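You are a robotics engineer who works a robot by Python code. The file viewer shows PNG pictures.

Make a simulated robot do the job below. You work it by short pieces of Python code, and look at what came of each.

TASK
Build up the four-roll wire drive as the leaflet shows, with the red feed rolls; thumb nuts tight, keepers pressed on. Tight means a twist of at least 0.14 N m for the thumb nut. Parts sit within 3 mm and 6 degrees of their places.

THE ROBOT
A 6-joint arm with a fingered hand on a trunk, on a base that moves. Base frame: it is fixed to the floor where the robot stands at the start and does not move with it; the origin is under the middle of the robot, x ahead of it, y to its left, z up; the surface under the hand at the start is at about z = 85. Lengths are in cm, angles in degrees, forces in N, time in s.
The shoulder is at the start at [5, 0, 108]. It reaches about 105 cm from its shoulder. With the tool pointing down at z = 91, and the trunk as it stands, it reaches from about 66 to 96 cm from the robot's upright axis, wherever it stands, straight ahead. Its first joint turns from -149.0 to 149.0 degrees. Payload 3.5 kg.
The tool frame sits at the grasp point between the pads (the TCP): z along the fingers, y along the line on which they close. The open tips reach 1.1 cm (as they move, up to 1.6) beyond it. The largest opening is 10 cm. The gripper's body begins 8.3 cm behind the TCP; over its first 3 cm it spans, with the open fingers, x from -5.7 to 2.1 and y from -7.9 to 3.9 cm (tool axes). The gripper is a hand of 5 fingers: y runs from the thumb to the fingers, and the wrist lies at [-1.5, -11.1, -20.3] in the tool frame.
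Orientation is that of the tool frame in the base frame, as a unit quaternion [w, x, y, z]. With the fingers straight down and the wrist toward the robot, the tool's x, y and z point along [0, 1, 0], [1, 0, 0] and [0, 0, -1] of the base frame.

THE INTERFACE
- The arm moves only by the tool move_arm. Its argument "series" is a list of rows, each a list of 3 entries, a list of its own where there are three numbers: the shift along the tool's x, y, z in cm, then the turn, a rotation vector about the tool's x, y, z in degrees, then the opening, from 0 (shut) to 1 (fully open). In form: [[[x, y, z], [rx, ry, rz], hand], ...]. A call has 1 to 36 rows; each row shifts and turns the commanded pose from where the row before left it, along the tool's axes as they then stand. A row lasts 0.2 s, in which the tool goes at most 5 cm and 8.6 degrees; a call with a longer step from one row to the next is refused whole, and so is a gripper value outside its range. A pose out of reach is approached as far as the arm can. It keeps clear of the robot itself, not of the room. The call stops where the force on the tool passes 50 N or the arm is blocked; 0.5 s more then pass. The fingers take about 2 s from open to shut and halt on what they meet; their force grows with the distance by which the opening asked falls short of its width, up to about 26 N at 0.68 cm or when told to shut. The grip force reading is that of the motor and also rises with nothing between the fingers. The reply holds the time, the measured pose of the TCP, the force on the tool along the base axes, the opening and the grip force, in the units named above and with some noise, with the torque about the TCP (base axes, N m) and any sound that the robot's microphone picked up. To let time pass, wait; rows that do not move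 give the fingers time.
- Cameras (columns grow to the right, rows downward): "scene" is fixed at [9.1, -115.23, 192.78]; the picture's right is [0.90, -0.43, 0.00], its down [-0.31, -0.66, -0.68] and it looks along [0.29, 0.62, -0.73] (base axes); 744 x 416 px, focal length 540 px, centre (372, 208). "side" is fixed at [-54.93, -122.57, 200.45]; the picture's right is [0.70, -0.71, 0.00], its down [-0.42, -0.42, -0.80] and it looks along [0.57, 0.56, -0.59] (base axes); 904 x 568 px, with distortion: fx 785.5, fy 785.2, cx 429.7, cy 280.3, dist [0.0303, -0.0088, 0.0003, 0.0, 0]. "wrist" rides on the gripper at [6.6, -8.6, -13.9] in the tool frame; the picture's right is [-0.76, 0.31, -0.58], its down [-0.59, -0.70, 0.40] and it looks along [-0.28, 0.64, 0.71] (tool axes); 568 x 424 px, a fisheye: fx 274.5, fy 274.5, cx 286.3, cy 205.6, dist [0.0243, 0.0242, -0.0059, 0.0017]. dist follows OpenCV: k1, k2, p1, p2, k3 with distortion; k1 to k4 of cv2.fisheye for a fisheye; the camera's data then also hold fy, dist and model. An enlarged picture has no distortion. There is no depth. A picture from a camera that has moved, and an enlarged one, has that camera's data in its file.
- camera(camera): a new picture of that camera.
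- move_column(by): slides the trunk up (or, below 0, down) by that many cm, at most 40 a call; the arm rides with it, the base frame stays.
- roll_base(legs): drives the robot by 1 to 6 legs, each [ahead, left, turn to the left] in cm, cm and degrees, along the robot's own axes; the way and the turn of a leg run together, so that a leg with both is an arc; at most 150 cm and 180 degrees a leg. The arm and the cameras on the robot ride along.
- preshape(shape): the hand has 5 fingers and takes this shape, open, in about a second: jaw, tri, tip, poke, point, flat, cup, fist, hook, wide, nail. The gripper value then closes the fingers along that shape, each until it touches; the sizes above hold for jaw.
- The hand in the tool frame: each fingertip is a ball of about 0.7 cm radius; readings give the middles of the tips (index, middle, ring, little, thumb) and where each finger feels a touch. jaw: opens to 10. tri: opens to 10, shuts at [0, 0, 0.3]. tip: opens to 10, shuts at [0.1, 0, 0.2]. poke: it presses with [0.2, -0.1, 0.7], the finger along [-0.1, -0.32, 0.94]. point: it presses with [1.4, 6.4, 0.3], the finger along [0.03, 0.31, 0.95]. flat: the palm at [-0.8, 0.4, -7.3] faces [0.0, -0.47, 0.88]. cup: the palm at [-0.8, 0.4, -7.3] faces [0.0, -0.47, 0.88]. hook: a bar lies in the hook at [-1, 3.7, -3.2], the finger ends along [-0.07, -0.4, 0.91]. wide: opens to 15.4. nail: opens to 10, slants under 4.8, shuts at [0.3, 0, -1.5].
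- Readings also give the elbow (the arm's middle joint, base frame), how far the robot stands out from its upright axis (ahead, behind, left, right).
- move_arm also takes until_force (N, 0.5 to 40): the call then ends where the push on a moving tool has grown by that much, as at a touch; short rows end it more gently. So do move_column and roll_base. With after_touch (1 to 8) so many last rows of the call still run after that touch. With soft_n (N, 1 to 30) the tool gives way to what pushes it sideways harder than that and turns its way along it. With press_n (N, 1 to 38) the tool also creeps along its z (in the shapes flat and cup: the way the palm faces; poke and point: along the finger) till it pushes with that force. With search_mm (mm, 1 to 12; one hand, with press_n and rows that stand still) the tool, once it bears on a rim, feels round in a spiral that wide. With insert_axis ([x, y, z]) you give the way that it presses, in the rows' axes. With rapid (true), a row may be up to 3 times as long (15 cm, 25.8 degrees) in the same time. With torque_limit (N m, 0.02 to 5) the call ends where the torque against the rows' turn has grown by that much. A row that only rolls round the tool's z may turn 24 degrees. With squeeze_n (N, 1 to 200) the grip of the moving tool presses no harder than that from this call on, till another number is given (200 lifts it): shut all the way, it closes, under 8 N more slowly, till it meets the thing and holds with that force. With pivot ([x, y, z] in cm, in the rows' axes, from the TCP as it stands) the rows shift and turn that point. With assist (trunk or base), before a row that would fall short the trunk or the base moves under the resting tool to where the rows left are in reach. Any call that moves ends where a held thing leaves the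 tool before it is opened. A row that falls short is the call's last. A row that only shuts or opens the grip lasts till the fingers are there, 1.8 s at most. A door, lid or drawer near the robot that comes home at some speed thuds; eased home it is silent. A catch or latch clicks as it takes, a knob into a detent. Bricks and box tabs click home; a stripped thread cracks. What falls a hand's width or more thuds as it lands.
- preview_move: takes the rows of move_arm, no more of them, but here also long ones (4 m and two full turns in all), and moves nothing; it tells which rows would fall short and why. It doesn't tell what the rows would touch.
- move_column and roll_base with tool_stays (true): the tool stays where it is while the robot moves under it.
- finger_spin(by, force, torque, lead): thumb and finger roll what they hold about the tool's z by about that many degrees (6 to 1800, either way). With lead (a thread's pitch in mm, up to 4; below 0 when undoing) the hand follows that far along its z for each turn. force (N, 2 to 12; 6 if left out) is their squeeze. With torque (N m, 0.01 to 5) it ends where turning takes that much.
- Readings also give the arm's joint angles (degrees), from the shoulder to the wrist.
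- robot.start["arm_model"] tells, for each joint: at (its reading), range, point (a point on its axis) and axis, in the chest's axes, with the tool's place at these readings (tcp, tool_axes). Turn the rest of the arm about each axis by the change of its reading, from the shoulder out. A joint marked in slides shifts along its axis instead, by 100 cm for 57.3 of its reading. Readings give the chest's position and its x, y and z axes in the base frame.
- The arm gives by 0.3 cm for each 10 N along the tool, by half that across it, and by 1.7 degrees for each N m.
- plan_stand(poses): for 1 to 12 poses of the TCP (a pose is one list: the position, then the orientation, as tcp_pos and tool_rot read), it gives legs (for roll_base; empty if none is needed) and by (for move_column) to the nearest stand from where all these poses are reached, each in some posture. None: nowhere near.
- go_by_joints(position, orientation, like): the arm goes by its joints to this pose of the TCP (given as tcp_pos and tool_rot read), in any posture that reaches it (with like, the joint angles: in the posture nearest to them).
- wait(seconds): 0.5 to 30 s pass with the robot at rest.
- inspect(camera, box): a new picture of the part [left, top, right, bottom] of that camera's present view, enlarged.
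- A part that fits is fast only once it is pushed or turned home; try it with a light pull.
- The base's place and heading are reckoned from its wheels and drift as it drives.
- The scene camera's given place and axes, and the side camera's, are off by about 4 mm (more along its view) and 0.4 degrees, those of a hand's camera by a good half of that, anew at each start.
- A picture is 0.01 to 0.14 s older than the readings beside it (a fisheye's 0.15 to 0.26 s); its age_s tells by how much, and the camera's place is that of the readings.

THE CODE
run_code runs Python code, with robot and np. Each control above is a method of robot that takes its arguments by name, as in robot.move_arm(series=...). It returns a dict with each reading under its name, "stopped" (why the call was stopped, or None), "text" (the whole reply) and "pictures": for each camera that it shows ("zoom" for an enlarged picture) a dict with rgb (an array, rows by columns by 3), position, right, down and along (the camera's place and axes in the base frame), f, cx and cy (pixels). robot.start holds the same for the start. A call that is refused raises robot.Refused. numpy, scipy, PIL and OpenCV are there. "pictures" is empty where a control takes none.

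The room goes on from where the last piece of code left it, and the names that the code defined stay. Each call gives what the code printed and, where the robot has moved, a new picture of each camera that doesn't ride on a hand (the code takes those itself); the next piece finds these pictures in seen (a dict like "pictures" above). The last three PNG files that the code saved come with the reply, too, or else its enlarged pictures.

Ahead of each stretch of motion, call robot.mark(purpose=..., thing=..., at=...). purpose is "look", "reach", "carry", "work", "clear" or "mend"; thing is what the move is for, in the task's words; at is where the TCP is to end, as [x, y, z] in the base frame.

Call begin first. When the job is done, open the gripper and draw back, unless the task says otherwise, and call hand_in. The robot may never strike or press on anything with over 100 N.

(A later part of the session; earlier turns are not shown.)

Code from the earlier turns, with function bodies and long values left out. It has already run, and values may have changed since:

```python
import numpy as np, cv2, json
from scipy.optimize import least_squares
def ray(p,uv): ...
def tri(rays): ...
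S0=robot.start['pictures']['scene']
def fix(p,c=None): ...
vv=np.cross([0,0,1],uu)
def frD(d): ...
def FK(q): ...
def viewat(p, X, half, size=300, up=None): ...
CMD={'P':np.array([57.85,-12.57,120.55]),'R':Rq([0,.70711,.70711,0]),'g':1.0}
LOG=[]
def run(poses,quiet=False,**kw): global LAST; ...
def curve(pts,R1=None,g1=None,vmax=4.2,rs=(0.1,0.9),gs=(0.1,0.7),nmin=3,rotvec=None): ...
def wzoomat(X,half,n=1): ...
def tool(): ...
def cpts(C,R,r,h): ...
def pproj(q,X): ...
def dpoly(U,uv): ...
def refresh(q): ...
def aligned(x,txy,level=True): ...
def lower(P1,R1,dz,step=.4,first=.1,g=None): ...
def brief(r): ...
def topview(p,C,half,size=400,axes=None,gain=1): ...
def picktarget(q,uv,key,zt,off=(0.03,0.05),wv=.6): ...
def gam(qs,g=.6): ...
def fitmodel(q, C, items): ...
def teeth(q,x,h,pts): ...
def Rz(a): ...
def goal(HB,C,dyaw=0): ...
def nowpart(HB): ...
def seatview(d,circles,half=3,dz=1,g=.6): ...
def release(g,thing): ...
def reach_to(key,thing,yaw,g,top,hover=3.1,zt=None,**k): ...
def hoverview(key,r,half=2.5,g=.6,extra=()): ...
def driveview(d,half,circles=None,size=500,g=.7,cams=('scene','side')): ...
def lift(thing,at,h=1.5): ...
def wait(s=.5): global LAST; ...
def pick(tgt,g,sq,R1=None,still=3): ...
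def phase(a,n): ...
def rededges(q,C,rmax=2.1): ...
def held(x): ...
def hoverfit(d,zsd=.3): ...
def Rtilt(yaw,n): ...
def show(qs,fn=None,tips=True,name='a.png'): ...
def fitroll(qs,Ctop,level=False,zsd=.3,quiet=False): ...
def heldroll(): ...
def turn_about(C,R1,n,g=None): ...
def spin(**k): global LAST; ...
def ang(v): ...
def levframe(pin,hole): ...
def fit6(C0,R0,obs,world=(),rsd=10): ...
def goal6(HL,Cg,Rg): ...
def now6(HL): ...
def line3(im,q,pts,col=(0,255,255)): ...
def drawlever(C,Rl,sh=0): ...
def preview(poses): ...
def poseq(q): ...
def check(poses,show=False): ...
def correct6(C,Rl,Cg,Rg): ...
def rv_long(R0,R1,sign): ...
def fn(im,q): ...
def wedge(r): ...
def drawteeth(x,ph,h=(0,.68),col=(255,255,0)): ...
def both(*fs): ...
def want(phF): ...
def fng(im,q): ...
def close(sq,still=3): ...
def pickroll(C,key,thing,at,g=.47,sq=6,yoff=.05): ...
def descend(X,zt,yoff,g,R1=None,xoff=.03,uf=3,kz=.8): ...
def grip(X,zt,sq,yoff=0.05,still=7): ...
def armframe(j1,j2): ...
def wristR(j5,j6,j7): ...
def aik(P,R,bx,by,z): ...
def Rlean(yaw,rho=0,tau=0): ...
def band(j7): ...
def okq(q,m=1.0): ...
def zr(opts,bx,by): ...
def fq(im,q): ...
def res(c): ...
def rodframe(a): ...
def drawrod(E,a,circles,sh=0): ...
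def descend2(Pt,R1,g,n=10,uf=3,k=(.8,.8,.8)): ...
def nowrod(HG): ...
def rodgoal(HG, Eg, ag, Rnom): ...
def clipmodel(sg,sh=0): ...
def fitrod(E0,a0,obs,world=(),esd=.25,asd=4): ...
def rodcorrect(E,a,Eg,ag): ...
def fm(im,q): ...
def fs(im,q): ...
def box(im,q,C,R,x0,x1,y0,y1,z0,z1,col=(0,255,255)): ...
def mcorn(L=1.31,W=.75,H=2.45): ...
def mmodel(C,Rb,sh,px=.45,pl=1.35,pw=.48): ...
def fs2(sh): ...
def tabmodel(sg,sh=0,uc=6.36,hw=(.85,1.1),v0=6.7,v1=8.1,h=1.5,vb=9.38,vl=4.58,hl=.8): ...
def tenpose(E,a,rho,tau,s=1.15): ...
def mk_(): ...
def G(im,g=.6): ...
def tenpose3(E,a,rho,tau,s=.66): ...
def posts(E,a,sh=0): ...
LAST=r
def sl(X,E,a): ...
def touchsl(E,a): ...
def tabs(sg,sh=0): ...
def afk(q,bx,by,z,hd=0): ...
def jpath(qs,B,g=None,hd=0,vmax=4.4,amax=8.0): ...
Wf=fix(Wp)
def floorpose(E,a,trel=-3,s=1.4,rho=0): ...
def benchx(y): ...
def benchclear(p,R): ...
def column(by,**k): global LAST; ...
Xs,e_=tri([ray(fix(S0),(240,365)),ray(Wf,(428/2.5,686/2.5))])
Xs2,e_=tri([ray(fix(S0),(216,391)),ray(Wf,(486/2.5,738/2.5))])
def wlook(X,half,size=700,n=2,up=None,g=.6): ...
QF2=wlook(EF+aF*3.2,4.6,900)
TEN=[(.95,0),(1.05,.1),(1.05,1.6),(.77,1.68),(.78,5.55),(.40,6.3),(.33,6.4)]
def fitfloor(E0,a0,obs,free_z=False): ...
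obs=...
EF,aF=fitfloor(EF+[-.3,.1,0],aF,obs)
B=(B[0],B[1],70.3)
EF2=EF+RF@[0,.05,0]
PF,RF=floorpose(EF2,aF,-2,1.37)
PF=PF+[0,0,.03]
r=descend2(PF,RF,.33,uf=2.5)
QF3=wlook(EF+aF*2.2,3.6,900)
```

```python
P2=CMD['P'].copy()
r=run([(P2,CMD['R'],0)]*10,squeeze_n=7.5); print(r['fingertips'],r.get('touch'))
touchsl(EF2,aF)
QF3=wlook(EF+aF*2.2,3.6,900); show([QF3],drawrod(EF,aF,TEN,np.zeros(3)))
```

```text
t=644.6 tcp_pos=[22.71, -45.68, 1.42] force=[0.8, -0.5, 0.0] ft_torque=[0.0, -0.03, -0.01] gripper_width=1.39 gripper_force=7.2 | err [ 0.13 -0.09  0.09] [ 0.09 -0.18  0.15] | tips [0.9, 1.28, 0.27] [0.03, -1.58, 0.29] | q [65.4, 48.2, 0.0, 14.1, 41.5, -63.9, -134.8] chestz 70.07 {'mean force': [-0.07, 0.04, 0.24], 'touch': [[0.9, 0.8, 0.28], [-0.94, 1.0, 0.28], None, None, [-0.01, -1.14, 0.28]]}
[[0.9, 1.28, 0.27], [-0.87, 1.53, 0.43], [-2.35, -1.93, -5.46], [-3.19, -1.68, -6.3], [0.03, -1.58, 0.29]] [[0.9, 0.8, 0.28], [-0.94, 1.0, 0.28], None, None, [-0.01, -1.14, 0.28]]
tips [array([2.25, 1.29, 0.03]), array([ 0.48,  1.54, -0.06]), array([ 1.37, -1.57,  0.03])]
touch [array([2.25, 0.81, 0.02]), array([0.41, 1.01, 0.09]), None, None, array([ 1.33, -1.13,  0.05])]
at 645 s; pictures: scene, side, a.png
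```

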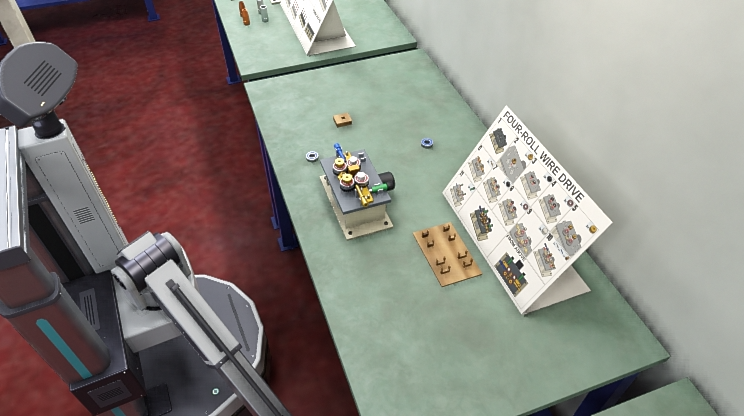

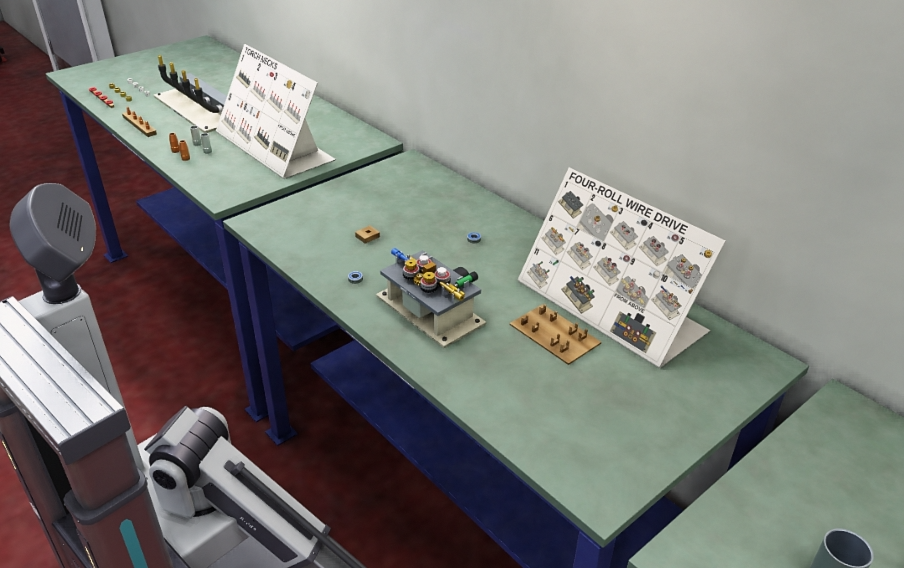

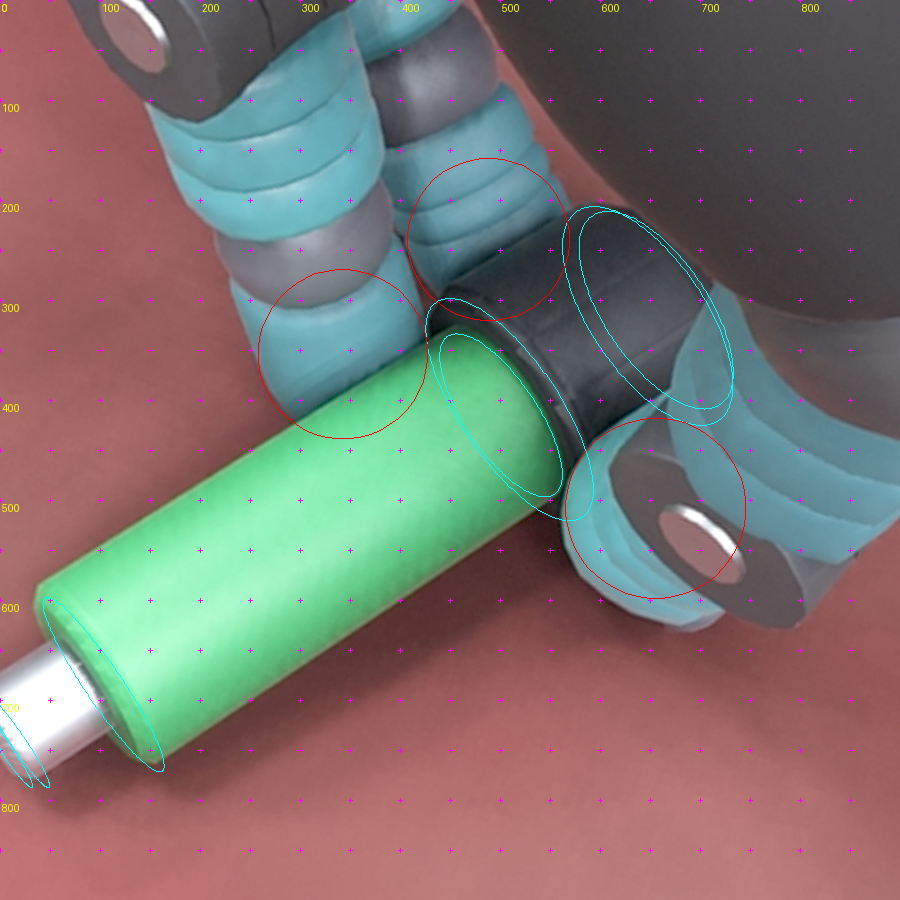

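```python
P,R=tool(); HG=(R.T@(EF-P),R.T@aF); print(HG)
ETL=frD([-6.36,11.2,.78])
PgL,RgL=rodgoal(HG,ETL,-vv,Rlean(ang(-vv)-90,0,-2)); print(PgL,aik(PgL,RgL,B[0],B[1],120.3))
robot.mark(purpose='carry',thing='tension unit',at=[float(v) for v in np.round(PgL,1)])
P=CMD['P'].copy();R=CMD['R']
r=run([(P+[0,0,z],R,0) for z in (.1,.35,.75,1.2,1.6,1.9,2.0,2.0,2.0)]); print(r['fingertips'],r.get('touch'))
E,a=nowrod(HG); touchsl(E,a)
QF4=wlook(E+a*3.0,4.2,900); show([QF4],drawrod(E,a,TEN,np.zeros(3)),tips=False)
```

```text
(array([-1.34, -0.06,  0.38]), array([ 1.  ,  0.  , -0.04]))
[ 56.39 -14.92  95.03] [  19.29   85.84   68.04   36.32  -93.46 -105.05]
t=646.5 tcp_pos=[22.78, -45.62, 3.39] force=[0.0, 0.1, -0.3] ft_torque=[-0.02, -0.02, -0.01] gripper_width=1.4 gripper_force=8.0 | err [ 0.2  -0.03  0.06] [ 0.09 -0.18  0.15] | tips [0.9, 1.28, 0.27] [0.03, -1.67, 0.32] | q [65.3, 49.5, 0.0, 13.3, 41.1, -64.8, -133.9] chestz 70.07 {'mean force': [-0.07, 0.03, -0.45], 'touch': [[0.87, 0.8, 0.31], [-0.97, 0.98, 0.34], None, None, [-0.05, -1.06, 0.26]]}
[[0.9, 1.28, 0.27], [-0.87, 1.53, 0.43], [-2.35, -1.93, -5.46], [-3.19, -1.68, -6.3], [0.03, -1.67, 0.32]] [[0.87, 0.8, 0.31], [-0.97, 0.98, 0.34], None, None, [-0.05, -1.06, 0.26]]
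tips [array([2.25, 1.34, 0.03]), array([ 0.48,  1.59, -0.06]), array([ 1.37, -1.61,  0.  ])]
touch [array([ 2.22,  0.86, -0.01]), array([0.38, 1.04, 0.03]), None, None, array([ 1.29, -1.  ,  0.07])]
at 647 s; pictures: scene, side, a.png
```

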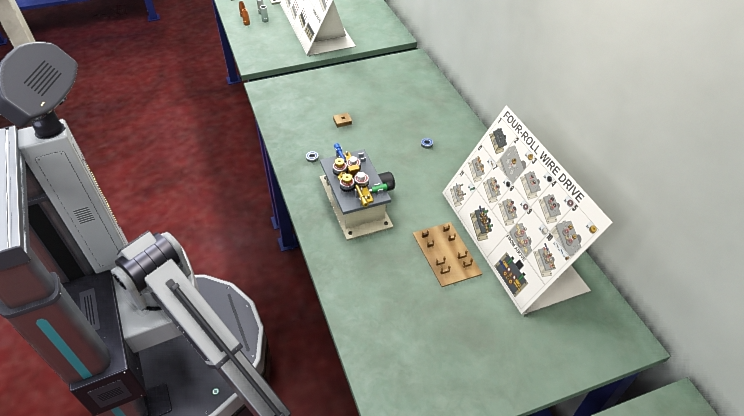

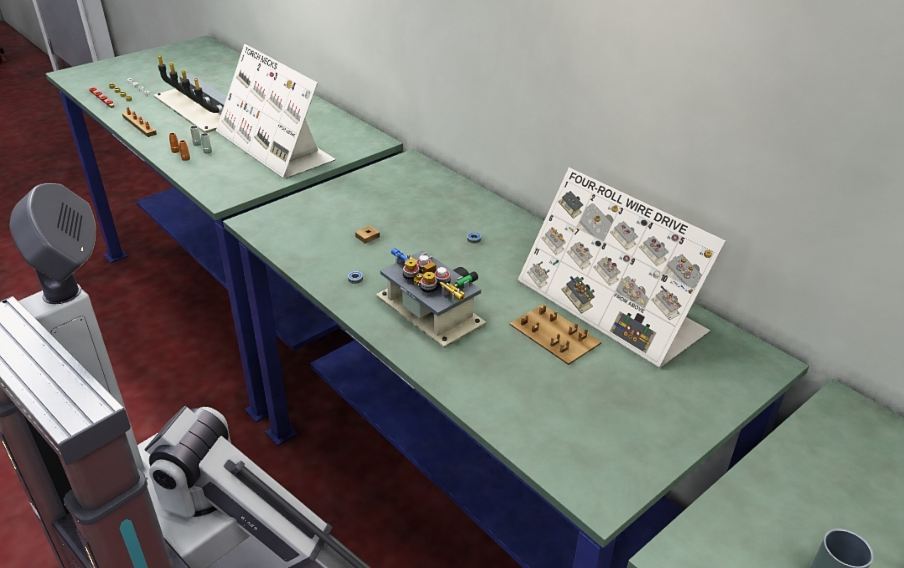

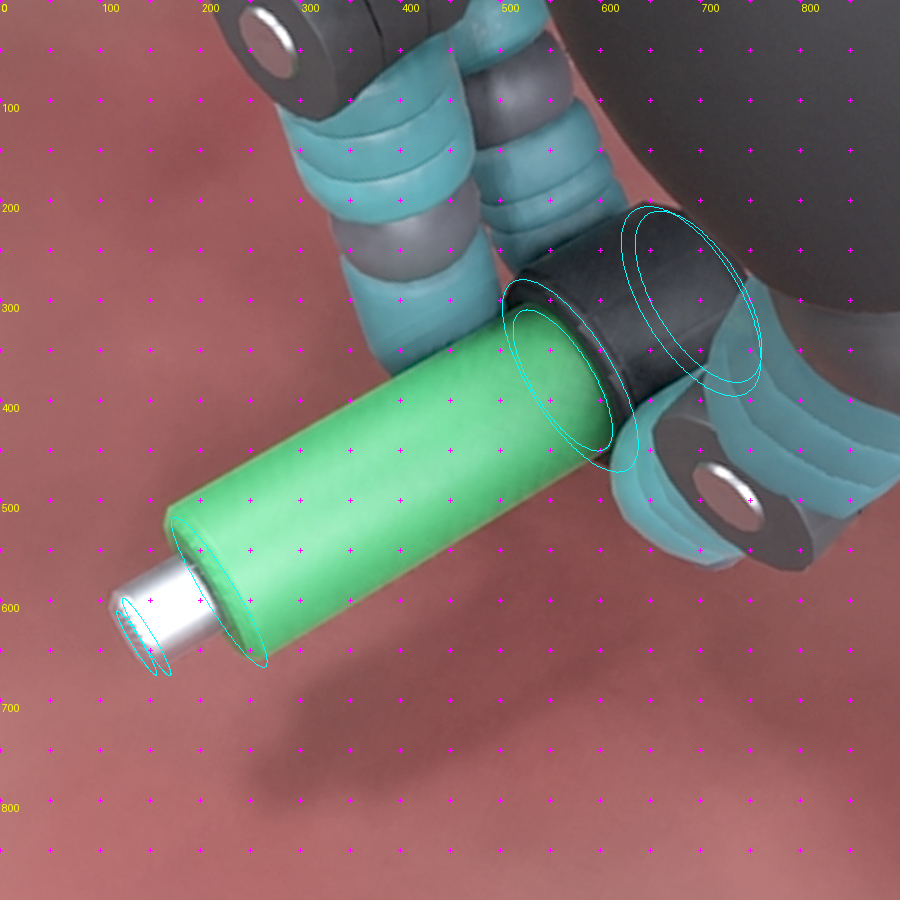

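```python
def gripok(r):
    t=r.get('touch'); return (not r['stopped']) and t is not None and all(t[i] is not None for i in (0,1,4)) and r['gripper_force']>5 and all(abs(t[i][2]-.3)<.2 for i in (0,1,4))
Pup=np.array([13.5,-48.5,11.5])
ps=curve([CMD['P']+[0,0,3],Pup*.7+CMD['P']*.3+[0,0,1.5],Pup],None,vmax=1.8); print(len(ps))
if check(ps):
    r=run(ps); print(gripok(r))
    if gripok(r):
        r=column(10); print(gripok(r))
    E,a=nowrod(HG); touchsl(E,a)
    QF4=wlook(E+a*3.0,4.2,900); show([QF4],drawrod(E,a,TEN,np.zeros(3)),tips=False)
```

```text
10
t=648.9 tcp_pos=[13.51, -48.7, 11.52] force=[0.0, 0.2, 0.4] ft_torque=[0.04, 0.03, -0.02] gripper_width=1.35 gripper_force=7.3 | err [ 0.01 -0.2   0.02] [ 0.09 -0.18  0.15] | tips [0.92, 1.15, 0.32] [0.03, -1.67, 0.32] | q [75.6, 54.7, 0.0, 10.3, 36.0, -73.9, -137.2] chestz 70.07 {'touch': [[0.84, 0.7, 0.21], [-0.85, 0.86, 0.39], None, None, [-0.06, -1.21, 0.29]]}
True
t=650.7 tcp_pos=[13.59, -48.8, 21.61] force=[0.0, 0.7, -0.3] ft_torque=[-0.01, 0.0, 0.01] gripper_width=1.32 gripper_force=7.3 | err [ 0.09 -0.3   0.11] [ 0.09 -0.18  0.15] | tips [0.82, 1.18, 0.37] [0.03, -1.67, 0.32] | q [75.5, 54.4, 0.0, 10.5, 36.0, -73.7, -137.3] chestz 80.43 {'touch': [[0.8, 0.74, 0.44], [-0.79, 0.87, 0.32], None, None, [-0.07, -1.3, 0.41]]}
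True
tips [array([ 2.17,  1.24, -0.07]), array([0.56, 1.51, 0.07]), array([ 1.37, -1.61,  0.  ])]
touch [array([ 2.14,  0.8 , -0.14]), array([0.56, 0.93, 0.04]), None, None, array([ 1.27, -1.24, -0.08])]
at 651 s; pictures: scene, side, a.png
```

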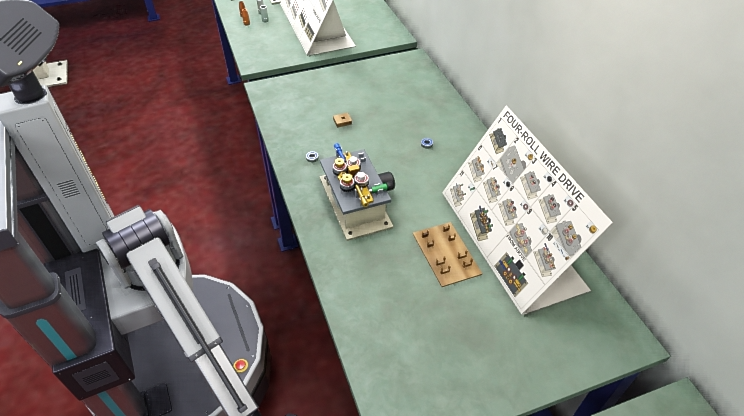

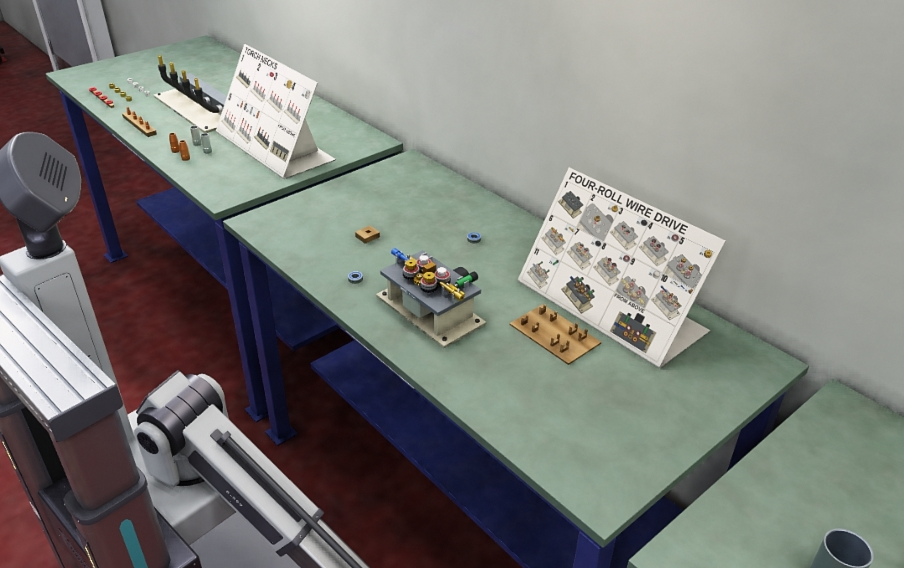

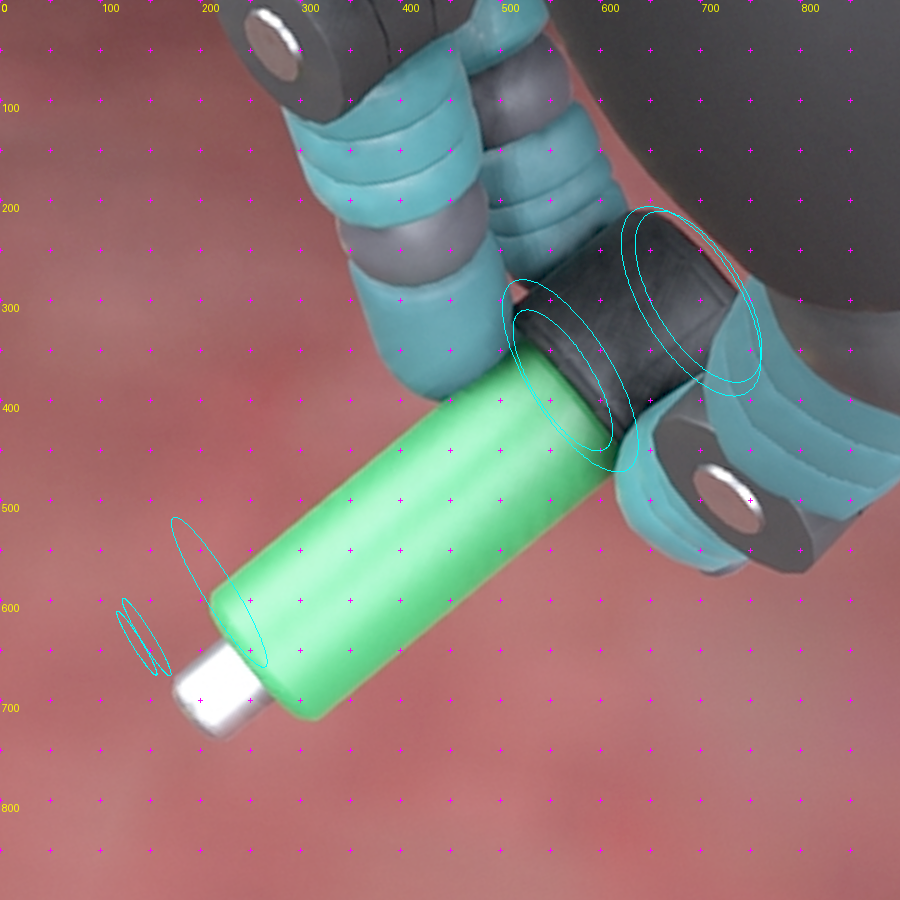

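```python
def fithand(E0,a0,obs,psd=(.15,.08,.3),asd=(4,20)):
    P,R=tool(); h0=R.T@(E0-P); b0=R.T@a0
    def mk_(x):
        b=b0+np.array([0,np.radians(x[3]),np.radians(x[4])]); b/=np.linalg.norm(b); return x[:3],b
    def res(x):
        h,b=mk_(x); E=P+R@h; a=R@b; F=rodframe(a); out=[]
        for q,r,s_,pts in obs:
            s=np.linalg.norm(E0-q['position'])/q['f']
            if r==0: out+=list((pproj(q,E+a*s_)[0]-pts[0])*s/.015)
            else: out+=list(dpoly(pproj(q,cpts(E,F,r,s_)),pts)*s/.015)
        return np.r_[out,(h+b*1.35-h0-b0*1.35)/psd,x[3:5]/asd]
    s=least_squares(res,np.r_[h0,0,8],loss='soft_l1',x_scale=[.1,.1,.1,1,1]); h,b=mk_(s.x)
    print('end',h,'axis',b,'yaw',np.degrees(b[1]).round(1),'pitch down',np.degrees(np.arcsin(b[2])).round(1),'axis at middle/thumb/index',h+b*.48,h+b*1.35,h+b*2.22,'rms',np.sqrt(np.mean(s.fun**2)).round(2)); return h,b
obs=[(QF4,.33,6.4,[(174,692),(212,738)]),(QF4,.78,5.55,[(213,595),(320,718)]),(QF4,.77,1.68,[(528,343),(565,375),(600,420),(616,455)]),(QF4,1.05,1.6,[(518,303)]),(QF4,1.05,.1,[(648,211),(690,235),(735,292)])]
h,b=fithand(E,a,obs)
P,R=tool(); show([QF4],drawrod(P+R@h,R@b,TEN,np.zeros(3)),tips=True)
print(LAST['fingertips'],LAST['touch'])
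```

```text
end [-1.35 -0.24  0.02] axis [0.96 0.02 0.27] yaw 1.3 pitch down 15.5 axis at middle/thumb/index [-0.89 -0.23  0.15] [-0.05 -0.21  0.38] [ 0.79 -0.19  0.62] rms 1.96
[[0.82, 1.18, 0.37], [-0.79, 1.45, 0.29], [-2.35, -1.93, -5.46], [-3.19, -1.68, -6.3], [0.03, -1.67, 0.32]] [[0.8, 0.74, 0.44], [-0.79, 0.87, 0.32], None, None, [-0.07, -1.3, 0.41]]
at 651 s; pictures: a.png
```

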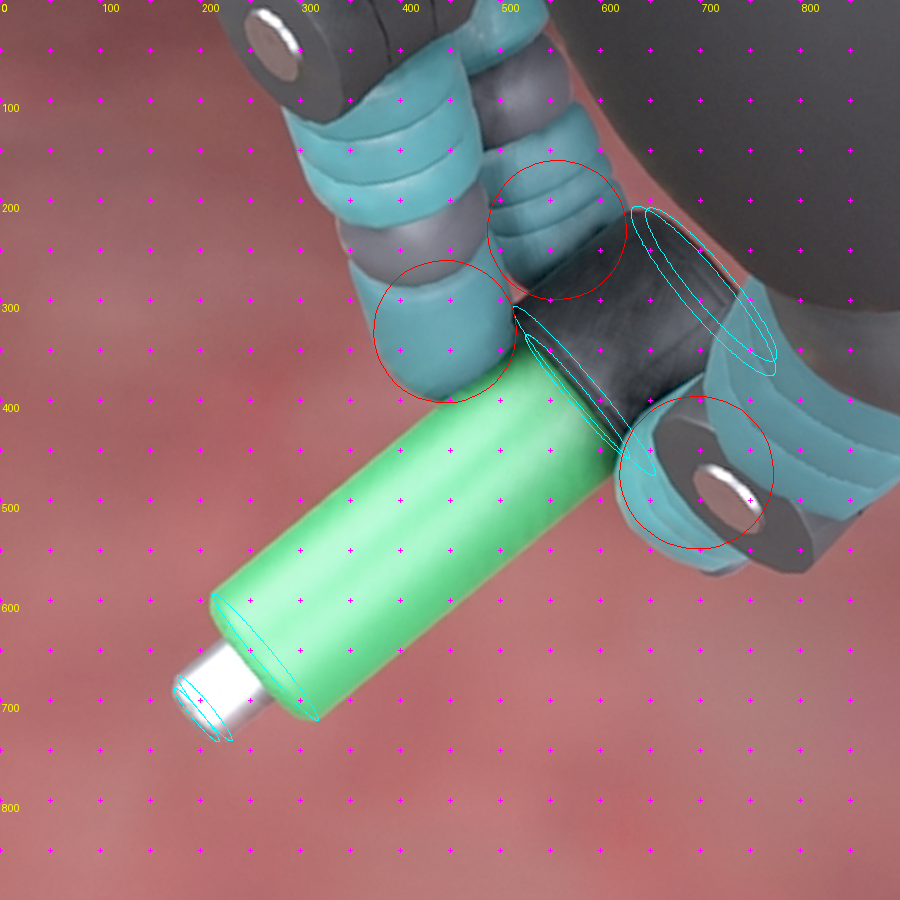

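```python
print(sorted(set(r['shape'] for r in LOG)))
for r in LOG:
    if r['shape']=='nail': print(r['t'],r['tcp_pos'],r['gripper_width'],r['gripper_force'],r['fingertips'][0],r['fingertips'][4],r.get('touch'))
B=(B[0],B[1],80.43)
for xy in ((13.5,-48.5),(14,-46.5),(14.5,-45.5)):
    for z in (1.4,0.2): print(xy,z,aik([*xy,z],CMD['R'],*B).round(1))
for r in LOG[:400]:
    if r['t']<330 and r.get('gripper_force',0)>2: print(r['t'],r['shape'],r['gripper_force'],np.round(r['tcp_pos']).astype(int).tolist(),r['chest position'][2],r['robot x, y, heading'])
```

```text
['tip', 'tri']
(13.5, -48.5) 1.4 [  76.    42.5   79.6   38.7  -64.3 -145.2]
(13.5, -48.5) 0.2 [  76.    41.9   80.4   38.9  -63.9 -145.6]
(14, -46.5) 1.4 [  75.    41.5   78.3   39.5  -63.1 -145.3]
(14, -46.5) 0.2 [  75.    40.9   79.3   39.7  -62.7 -145.7]
(14.5, -45.5) 1.4 [  74.1   41.    77.8   40.1  -62.4 -145.2]
(14.5, -45.5) 0.2 [  74.1   40.5   78.7   40.3  -62.  -145.6]
9.5 tip 5.9 [37, -39, 87] 108.03 [-15.72, -2.78, -0.1]
12.8 tip 12.1 [46, -20, 99] 108.03 [-15.72, -2.78, -0.1]
15.1 tip 12.3 [46, -20, 97] 108.03 [-15.72, -2.78, -0.1]
22.8 tip 7.1 [63, 3, 87] 107.8 [-15.72, -2.78, -0.1]
24.0 tip 6.9 [63, 3, 88] 107.8 [-15.72, -2.78, -0.1]
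27.6 tip 6.6 [46, -17, 100] 107.8 [-15.72, -2.78, -0.1]
30.6 tip 6.7 [46, -17, 97] 107.8 [-15.72, -2.78, -0.1]
38.7 tip 5.9 [74, 5, 87] 107.8 [-15.72, -2.78, -0.1]
40.4 tip 6.8 [74, 4, 88] 107.8 [-15.72, -2.78, -0.1]
45.2 tip 7.1 [45, -24, 100] 107.92 [-15.72, -2.78, -0.1]
48.0 tip 6.9 [45, -24, 97] 107.92 [-15.72, -2.78, -0.1]
56.1 tip 6.1 [76, -16, 86] 108.01 [-15.72, -2.78, -0.1]
57.4 tip 8.7 [76, -16, 88] 108.01 [-15.72, -2.78, -0.1]
67.7 tri 6.1 [76, -1, 86] 108.01 [-15.72, -2.78, -0.1]
69.0 tri 6.4 [76, -1, 88] 108.01 [-15.72, -2.78, -0.1]
73.1 tri 5.8 [47, -17, 99] 107.98 [-15.72, -2.78, -0.1]
75.2 tri 5.6 [47, -17, 97] 107.99 [-15.72, -2.78, -0.1]
87.0 tri 6.2 [52, -62, 86] 107.97 [-15.72, -2.78, -0.1]
88.2 tri 5.6 [52, -61, 88] 107.97 [-15.72, -2.78, -0.1]
93.3 tri 6.0 [46, -23, 99] 107.92 [-15.72, -2.78, -0.1]
95.5 tri 5.8 [46, -23, 97] 107.92 [-15.72, -2.78, -0.1]
108.1 tip 5.2 [55, 22, 86] 107.96 [-15.72, -2.78, -0.1]
109.3 tip 5.3 [56, 22, 88] 107.96 [-15.72, -2.78, -0.1]
114.3 tip 4.5 [46, -17, 99] 107.98 [-15.72, -2.78, -0.1]
116.4 tip 4.8 [46, -17, 99] 107.98 [-15.72, -2.78, -0.1]
118.5 tip 5.1 [46, -17, 99] 107.98 [-15.72, -2.78, -0.1]
199.6 tip 4.8 [32, -62, 86] 107.94 [-15.72, -2.78, -0.1]
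200.8 tip 4.8 [32, -62, 88] 107.94 [-15.72, -2.78, -0.1]
205.6 tip 5.1 [46, -24, 99] 107.9 [-15.72, -2.78, -0.1]
208.0 tip 5.0 [46, -24, 99] 107.9 [-15.72, -2.78, -0.1]
210.0 tip 5.3 [46, -24, 99] 107.9 [-15.72, -2.78, -0.1]
309.6 tip 4.4 [66, -15, 87] 120.15 [-15.72, -2.78, -0.1]
310.7 tip 4.0 [66, -15, 88] 120.16 [-15.72, -2.78, -0.1]
312.9 tip 4.1 [59, -16, 102] 120.16 [-15.72, -2.78, -0.1]
314.6 tip 4.1 [50, -18, 99] 120.16 [-15.72, -2.78, -0.1]
316.2 tip 4.8 [50, -18, 97] 120.15 [-15.72, -2.78, -0.1]
318.1 tip 5.7 [50, -18, 96] 120.15 [-15.72, -2.78, -0.1]
329.8 tip 3.7 [46, -43, 87] 120.36 [-15.72, -2.78, -0.1]
at 651 s; pictures: none, as the robot has not moved
```

```python
HG=(h,b)
robot.mark(purpose='mend',thing='tension unit, tipped in the grip',at=[14.0,-46.5,1.4])
ps=curve([[13.8,-47.3,12],[14,-46.5,6],[14,-46.5,3.3]],None,vmax=2.0); print(len(ps))
if check(ps+[(np.array([14,-46.5,1.3]),CMD['R'],0)]):
    r=run(ps); print(r['fingertips'],r.get('touch'))
    E,a=nowrod(HG)
    QF4=wlook(E+a*3.0,4.2,900); show([QF4],drawrod(E,a,TEN,np.zeros(3)),tips=False)
```

```text
13
t=653.7 tcp_pos=[14.04, -46.62, 3.46] force=[-0.1, -0.5, 0.1] ft_torque=[0.02, -0.01, 0.03] gripper_width=1.32 gripper_force=7.9 | err [ 0.04 -0.12  0.16] [ 0.09 -0.18  0.15] | tips [0.82, 1.18, 0.37] [0.03, -1.67, 0.32] | q [74.4, 42.6, 0.0, 16.6, 39.4, -63.8, -144.3] chestz 80.44 {'touch': [[0.8, 0.65, 0.5], [-0.88, 0.92, 0.28], None, None, [0.0, -1.23, 0.43]]}
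[[0.82, 1.18, 0.37], [-0.79, 1.45, 0.29], [-2.35, -1.93, -5.46], [-3.19, -1.68, -6.3], [0.03, -1.67, 0.32]] [[0.8, 0.65, 0.5], [-0.88, 0.92, 0.28], None, None, [0.0, -1.23, 0.43]]
at 654 s; pictures: scene, side, a.png
```

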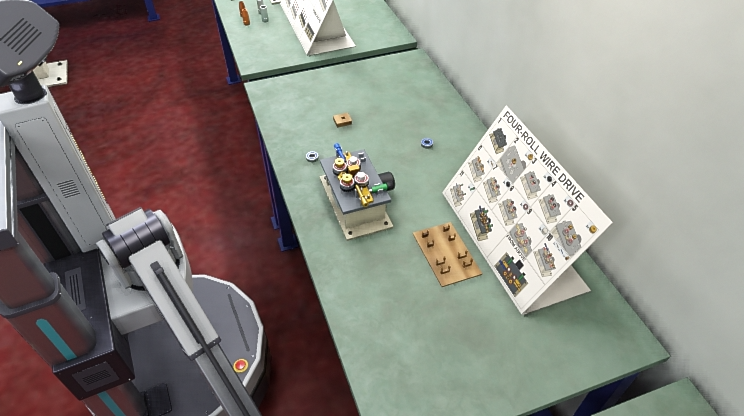

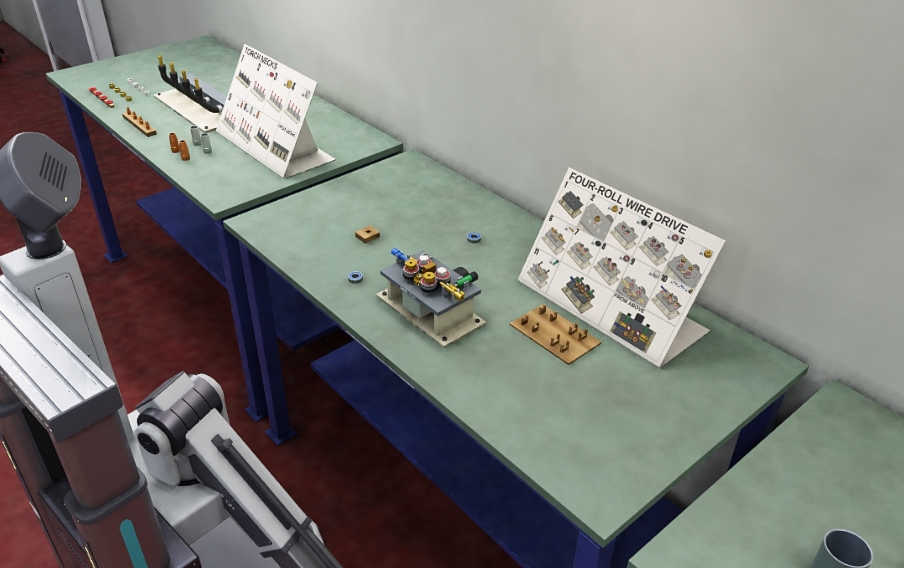

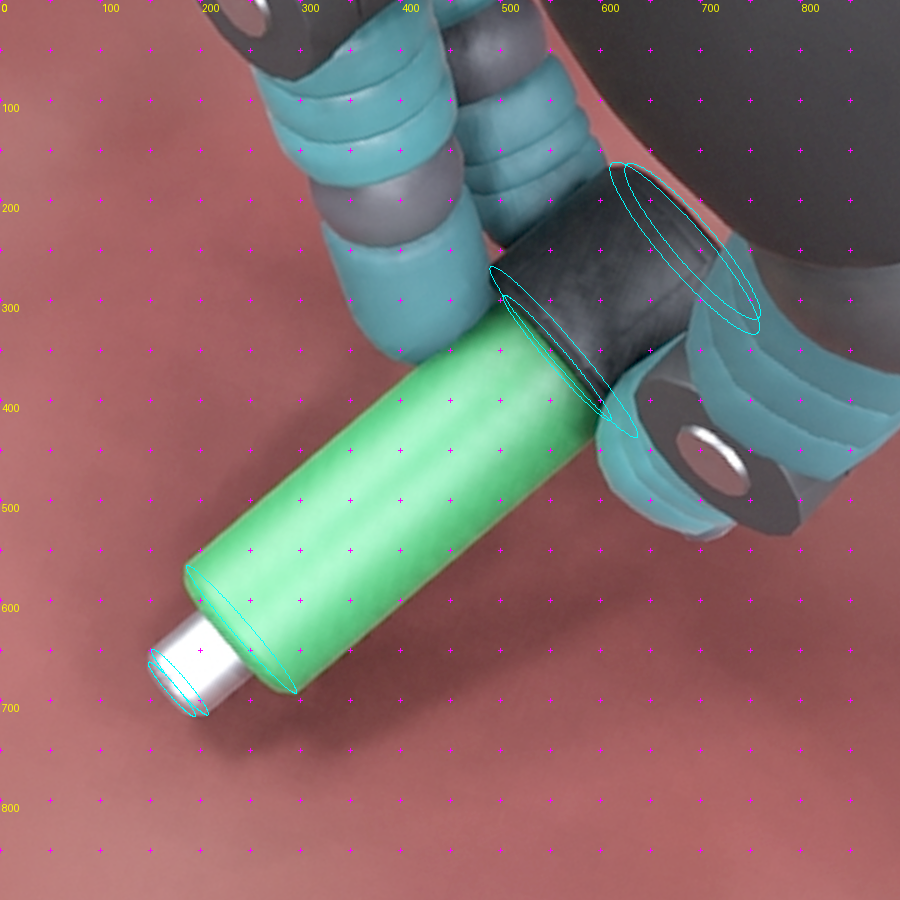

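```python
P=CMD['P'].copy(); R=CMD['R']
r=run([(np.r_[P[:2],z],R,0) for z in (3.0,2.6,2.25,1.95,1.7,1.5,1.35,1.25,1.18)],until_force=4); print(r['fingertips'],r.get('touch'),tool()[0])
Pt,Rt=tool(); aa=Rt[:,0].copy(); aa[2]=0; aa/=np.linalg.norm(aa); aa=aa*np.cos(.063)+[0,0,-np.sin(.063)]
Ee=np.r_[(Pt+Rt@[0,-.1,.3]-aa*1.35)[:2],1.13]
QF4=wlook(Ee+aa*3.0,4.2,900); show([QF4],drawrod(Ee,aa,TEN,np.zeros(3)),tips=False)
```

```text
t=655.5 tcp_pos=[14.02, -46.69, 1.72] force=[0.1, 0.3, 1.3] ft_torque=[0.0, -0.02, 0.0] gripper_width=1.37 gripper_force=7.2 | err [ 0.02 -0.19  0.54] [-0.02 -0.14  0.14] | tips [0.88, 1.22, 0.33] [0.08, -1.64, 0.3] | q [74.4, 41.8, 0.0, 17.3, 39.6, -63.2, -144.9] chestz 80.44 {'stopped': "stopped in row 7: the force on the tool changed by as much as was asked; the commanded pose now lies on the row's line, as far along as the tool got", 'touch': [[0.91, 0.73, 0.45], [-0.86, 0.93, 0.59], None, None, [0.01, -1.16, 0.44]]}
[[0.88, 1.22, 0.33], [-0.93, 1.43, 0.43], [-2.35, -1.93, -5.46], [-3.19, -1.68, -6.3], [0.08, -1.64, 0.3]] [[0.91, 0.73, 0.45], [-0.86, 0.93, 0.59], None, None, [0.01, -1.16, 0.44]] [ 14.02 -46.66   1.77]
at 656 s; pictures: scene, side, a.png
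```

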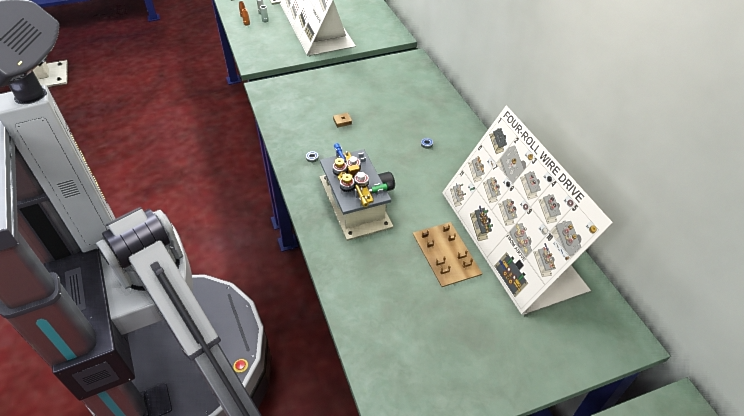

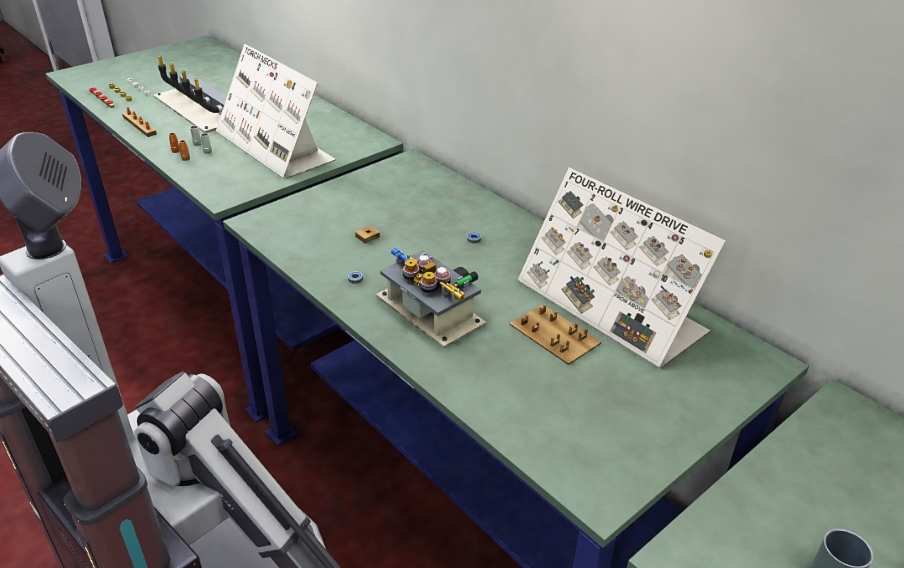

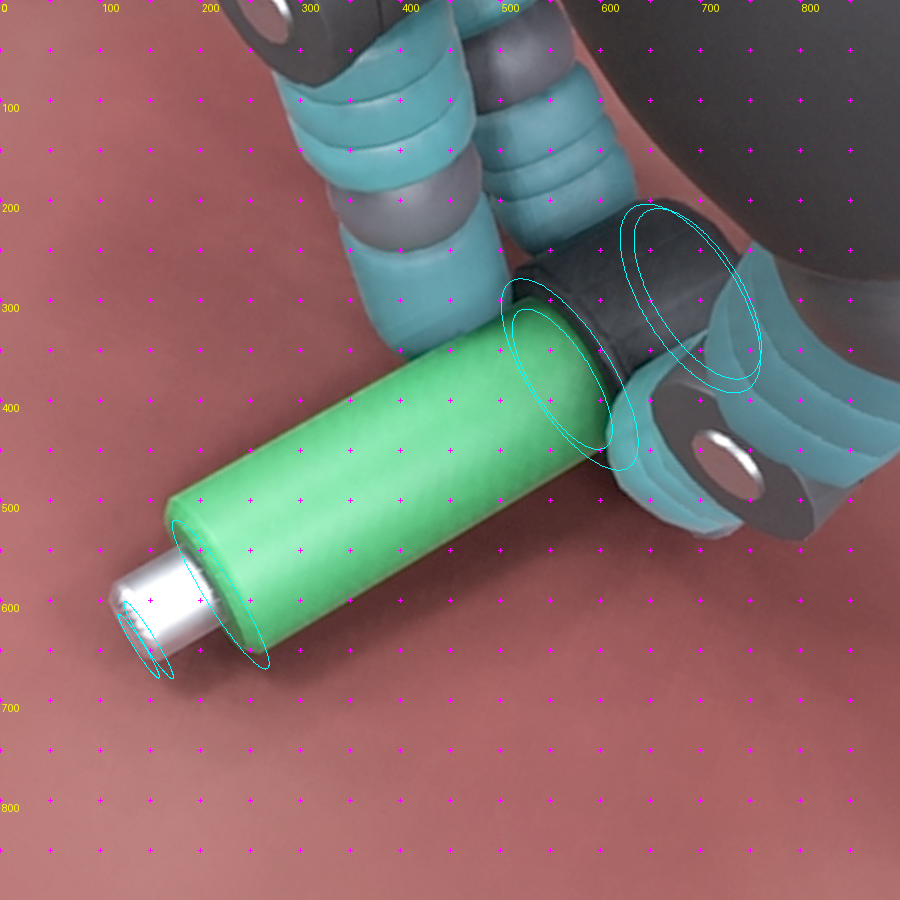

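```python
r=run([(CMD['P'],CMD['R'],.33)]); print(r['fingertips'],r.get('touch'))
QF4=wlook(Ee+aa*3.0,4.2,900); show([QF4],drawrod(Ee,aa,TEN,np.zeros(3)),tips=False,name='b.png')
P=CMD['P'].copy(); ah=aa.copy(); ah[2]=0
Rn=Rlean(ang(aa)-90,0,-4)
r=run([(P+[0,0,.4]+ah*.2,CMD['R'],.36),(P+[0,0,.8]+ah*.7,Rn,.4),(P+[0,0,.9]+ah*.95,Rn,.44)])
r=robot.preshape(shape='nail'); LAST=r; LOG.append({k:v for k,v in r.items() if k!='pictures'}); CMD['g']=1.0; brief(r)
r=run([(CMD['P'],CMD['R'],.29)]); print(r['fingertips'],r.get('touch'),tool()[0])
QF4=wlook(Ee+aa*3.0+[0,0,.5],4.2,900); show([QF4],drawrod(Ee,aa,TEN,np.zeros(3)),tips=True)
```

```text
t=657.3 tcp_pos=[14.02, -46.69, 1.7] force=[0.0, -0.3, 0.7] ft_torque=[0.0, 0.05, -0.01] gripper_width=3.1 gripper_force=0.1 | err [ 0.    0.   -0.02] [ 0.09 -0.18  0.15] | tips [0.89, 2.27, 0.43] [0.01, -2.46, 0.3] | q [74.4, 41.7, 0.0, 17.3, 39.6, -63.2, -144.9] chestz 80.44 {'mean force': [0.17, 0.0, 0.59]}
[[0.89, 2.27, 0.43], [-0.86, 2.48, 0.39], [-2.33, -1.65, -4.02], [-3.32, -1.58, -4.91], [0.01, -2.46, 0.3]] None
t=658.3 tcp_pos=[13.26, -46.1, 2.69] force=[-0.4, -0.4, 0.1] ft_torque=[-0.01, -0.02, 0.03] gripper_width=3.97 gripper_force=0.1 | err [-0.11 -0.1   0.07] [-0.06 -0.09 -0.  ] | tips [0.89, 2.85, 0.4] [-0.01, -2.86, 0.31] | q [74.7, 42.0, 0.0, 16.8, 38.3, -64.2, -143.5] chestz 80.44 {}
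t=659.2 tcp_pos=[13.26, -46.11, 2.69] force=[-0.1, 0.4, 1.2] ft_torque=[0.01, -0.03, 0.0] gripper_width=9.86 gripper_force=0.1 | err [-0.11 -0.11  0.07] [-0.06 -0.09 -0.  ] | tips [0.05, 5.54, -0.05] [0.03, -5.78, 0.27] | q [74.7, 42.0, 0.0, 16.8, 38.3, -64.2, -143.5] chestz 80.44 {}
t=661.3 tcp_pos=[13.26, -46.1, 2.68] force=[-0.1, 0.1, 0.4] ft_torque=[-0.04, -0.03, -0.02] gripper_width=2.95 gripper_force=0.1 | err [-0.11 -0.1   0.06] [-0.06 -0.09 -0.  ] | tips [0.18, 2.23, -1.36] [0.19, -2.22, -1.49] | q [74.7, 42.0, 0.0, 16.8, 38.2, -64.2, -143.5] chestz 80.44 {'mean force': [-0.01, -0.16, -0.12]}
[[0.18, 2.23, -1.36], [-0.92, -1.19, -3.39], [-2.35, -1.53, -4.1], [-3.36, -1.62, -4.88], [0.19, -2.22, -1.49]] None [ 13.31 -46.02   2.6 ]
at 661 s; pictures: scene, side, b.png, a.png
```

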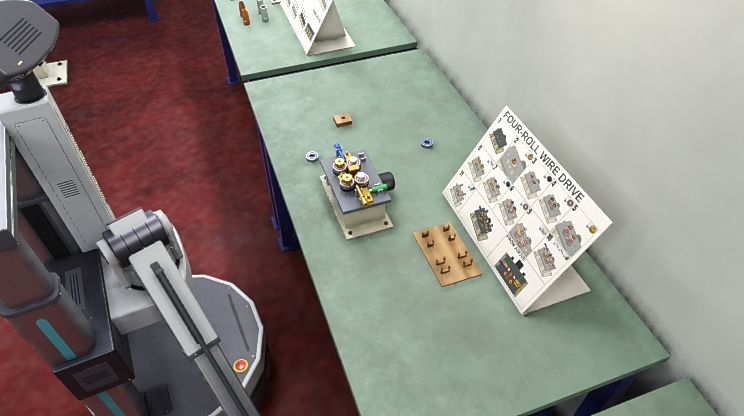

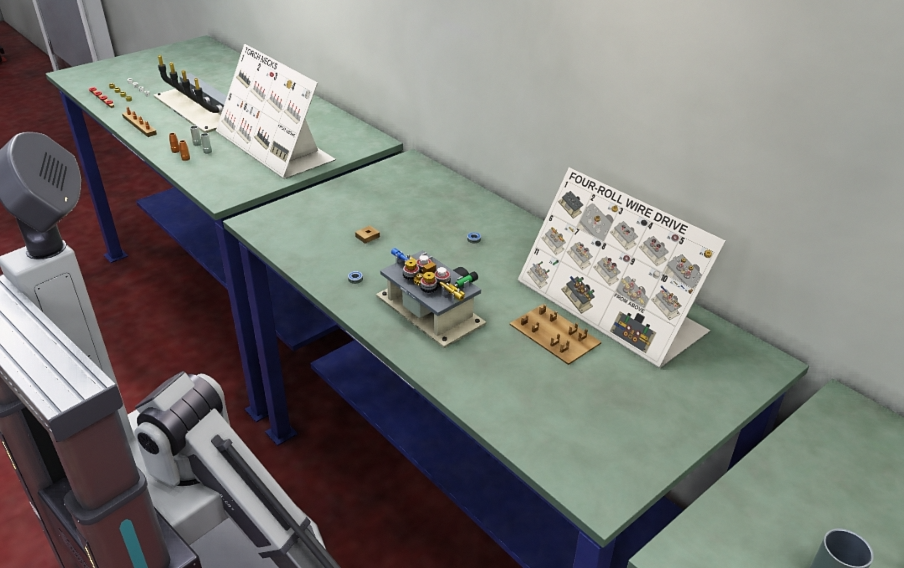

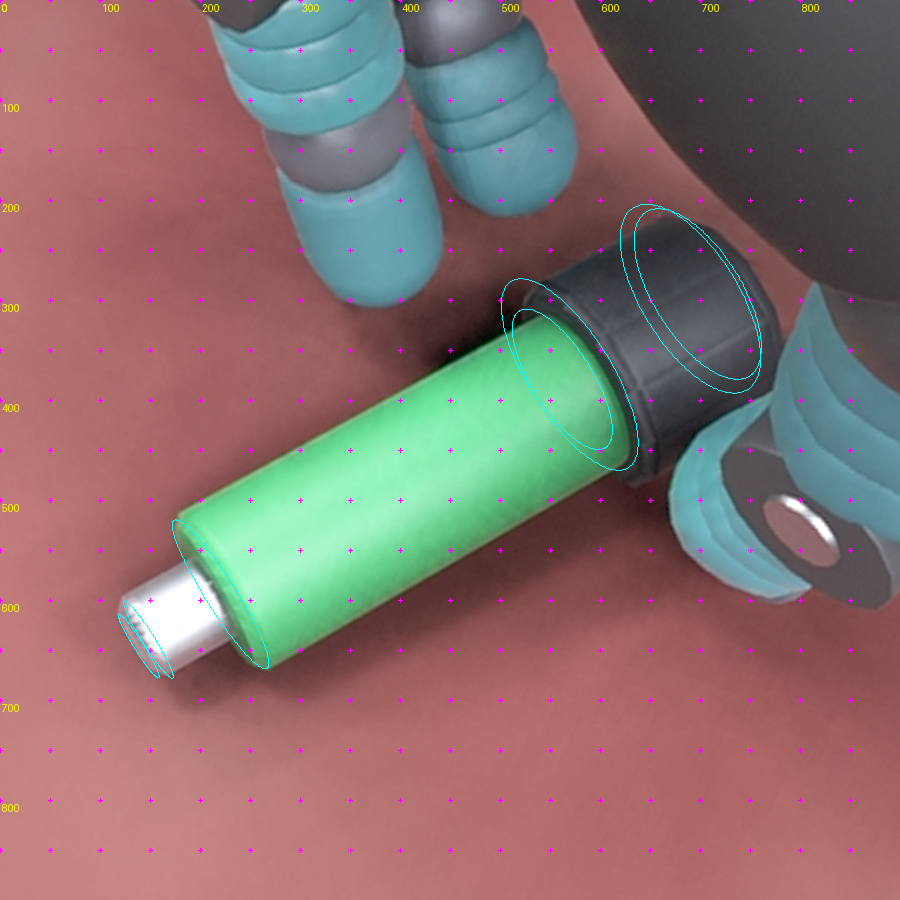

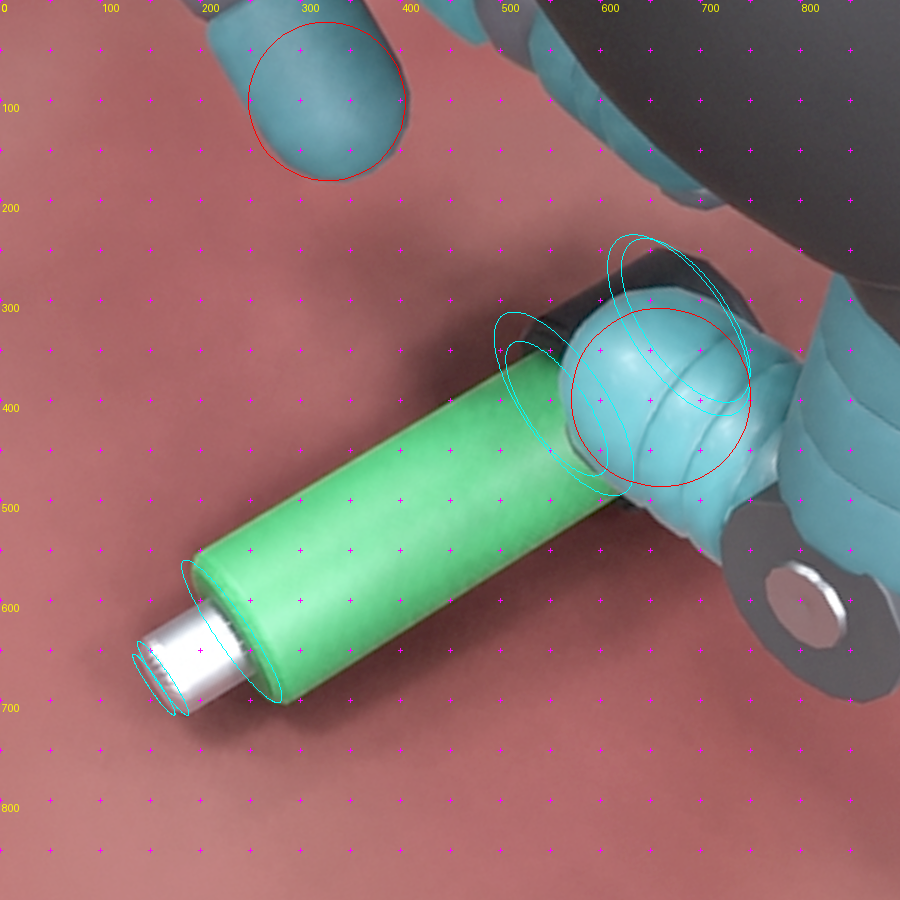

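```python
obs=[(QF4,.33,6.4,[(141,652),(181,714)]),(QF4,.78,5.55,[(198,551),(288,703)]),(QF4,.77,1.68,[(541,352)]),(QF4,1.05,1.6,[(525,327)]),(QF4,1.05,.1,[(655,249),(712,263),(750,310)])]
EF,aF=fitfloor(Ee,aa,obs)
show([QF4],drawrod(EF,aF,TEN,np.zeros(3)),tips=False,name='b.png')
Rn=Rlean(ang(aF)-90,0,-6)
EF2=EF+Rn@[0,.04,0]
Xp=EF2+aF*2.38; Pn=np.r_[Xp[:2],1.1]-Rn@[.24,0,-1.43]; print(Pn,aik(Pn-[0,0,.5],Rn,*B))
if check([(Pn,Rn,.29),(Pn-[0,0,.6],Rn,.29)]):
    r=descend2(Pn,Rn,.29,n=9,uf=2.5); print(r['fingertips'],r.get('touch'),tool()[0])
    touchsl(EF2,aF)
    QF5=wlook(EF+aF*2.6,3.8,900); show([QF5],drawrod(EF,aF,TEN,np.zeros(3)))
```

```text
[ 14.72 -48.02   1.13] 130.48852833731422 rms 1.58
[ 13.46 -46.48  -0.3 ] [  75.85   40.03   79.51   41.25  -61.03 -145.72]
t=663.5 tcp_pos=[13.47, -46.59, -0.14] force=[0.3, -0.3, 0.0] ft_torque=[-0.02, 0.01, 0.0] gripper_width=2.94 gripper_force=0.0 | err [-0.04 -0.12  0.14] [-0.09  0.11  0.12] | tips [0.18, 2.23, -1.36] [0.29, -2.26, -1.51] | q [75.2, 40.3, 0.0, 17.7, 41.3, -60.9, -145.1] chestz 80.44 {}
[[0.18, 2.23, -1.36], [-0.8, -1.12, -3.17], [-2.32, -1.52, -4.09], [-3.32, -1.62, -4.95], [0.29, -2.26, -1.51]] None [ 13.47 -46.52  -0.22]
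tips [array([2.27, 2.22, 0.12]), array([ 1.36, -1.12,  1.98]), array([ 2.38, -2.27,  0.28])]
touch [None, None, None, None, None]
at 664 s; pictures: scene, side, b.png, a.png
```

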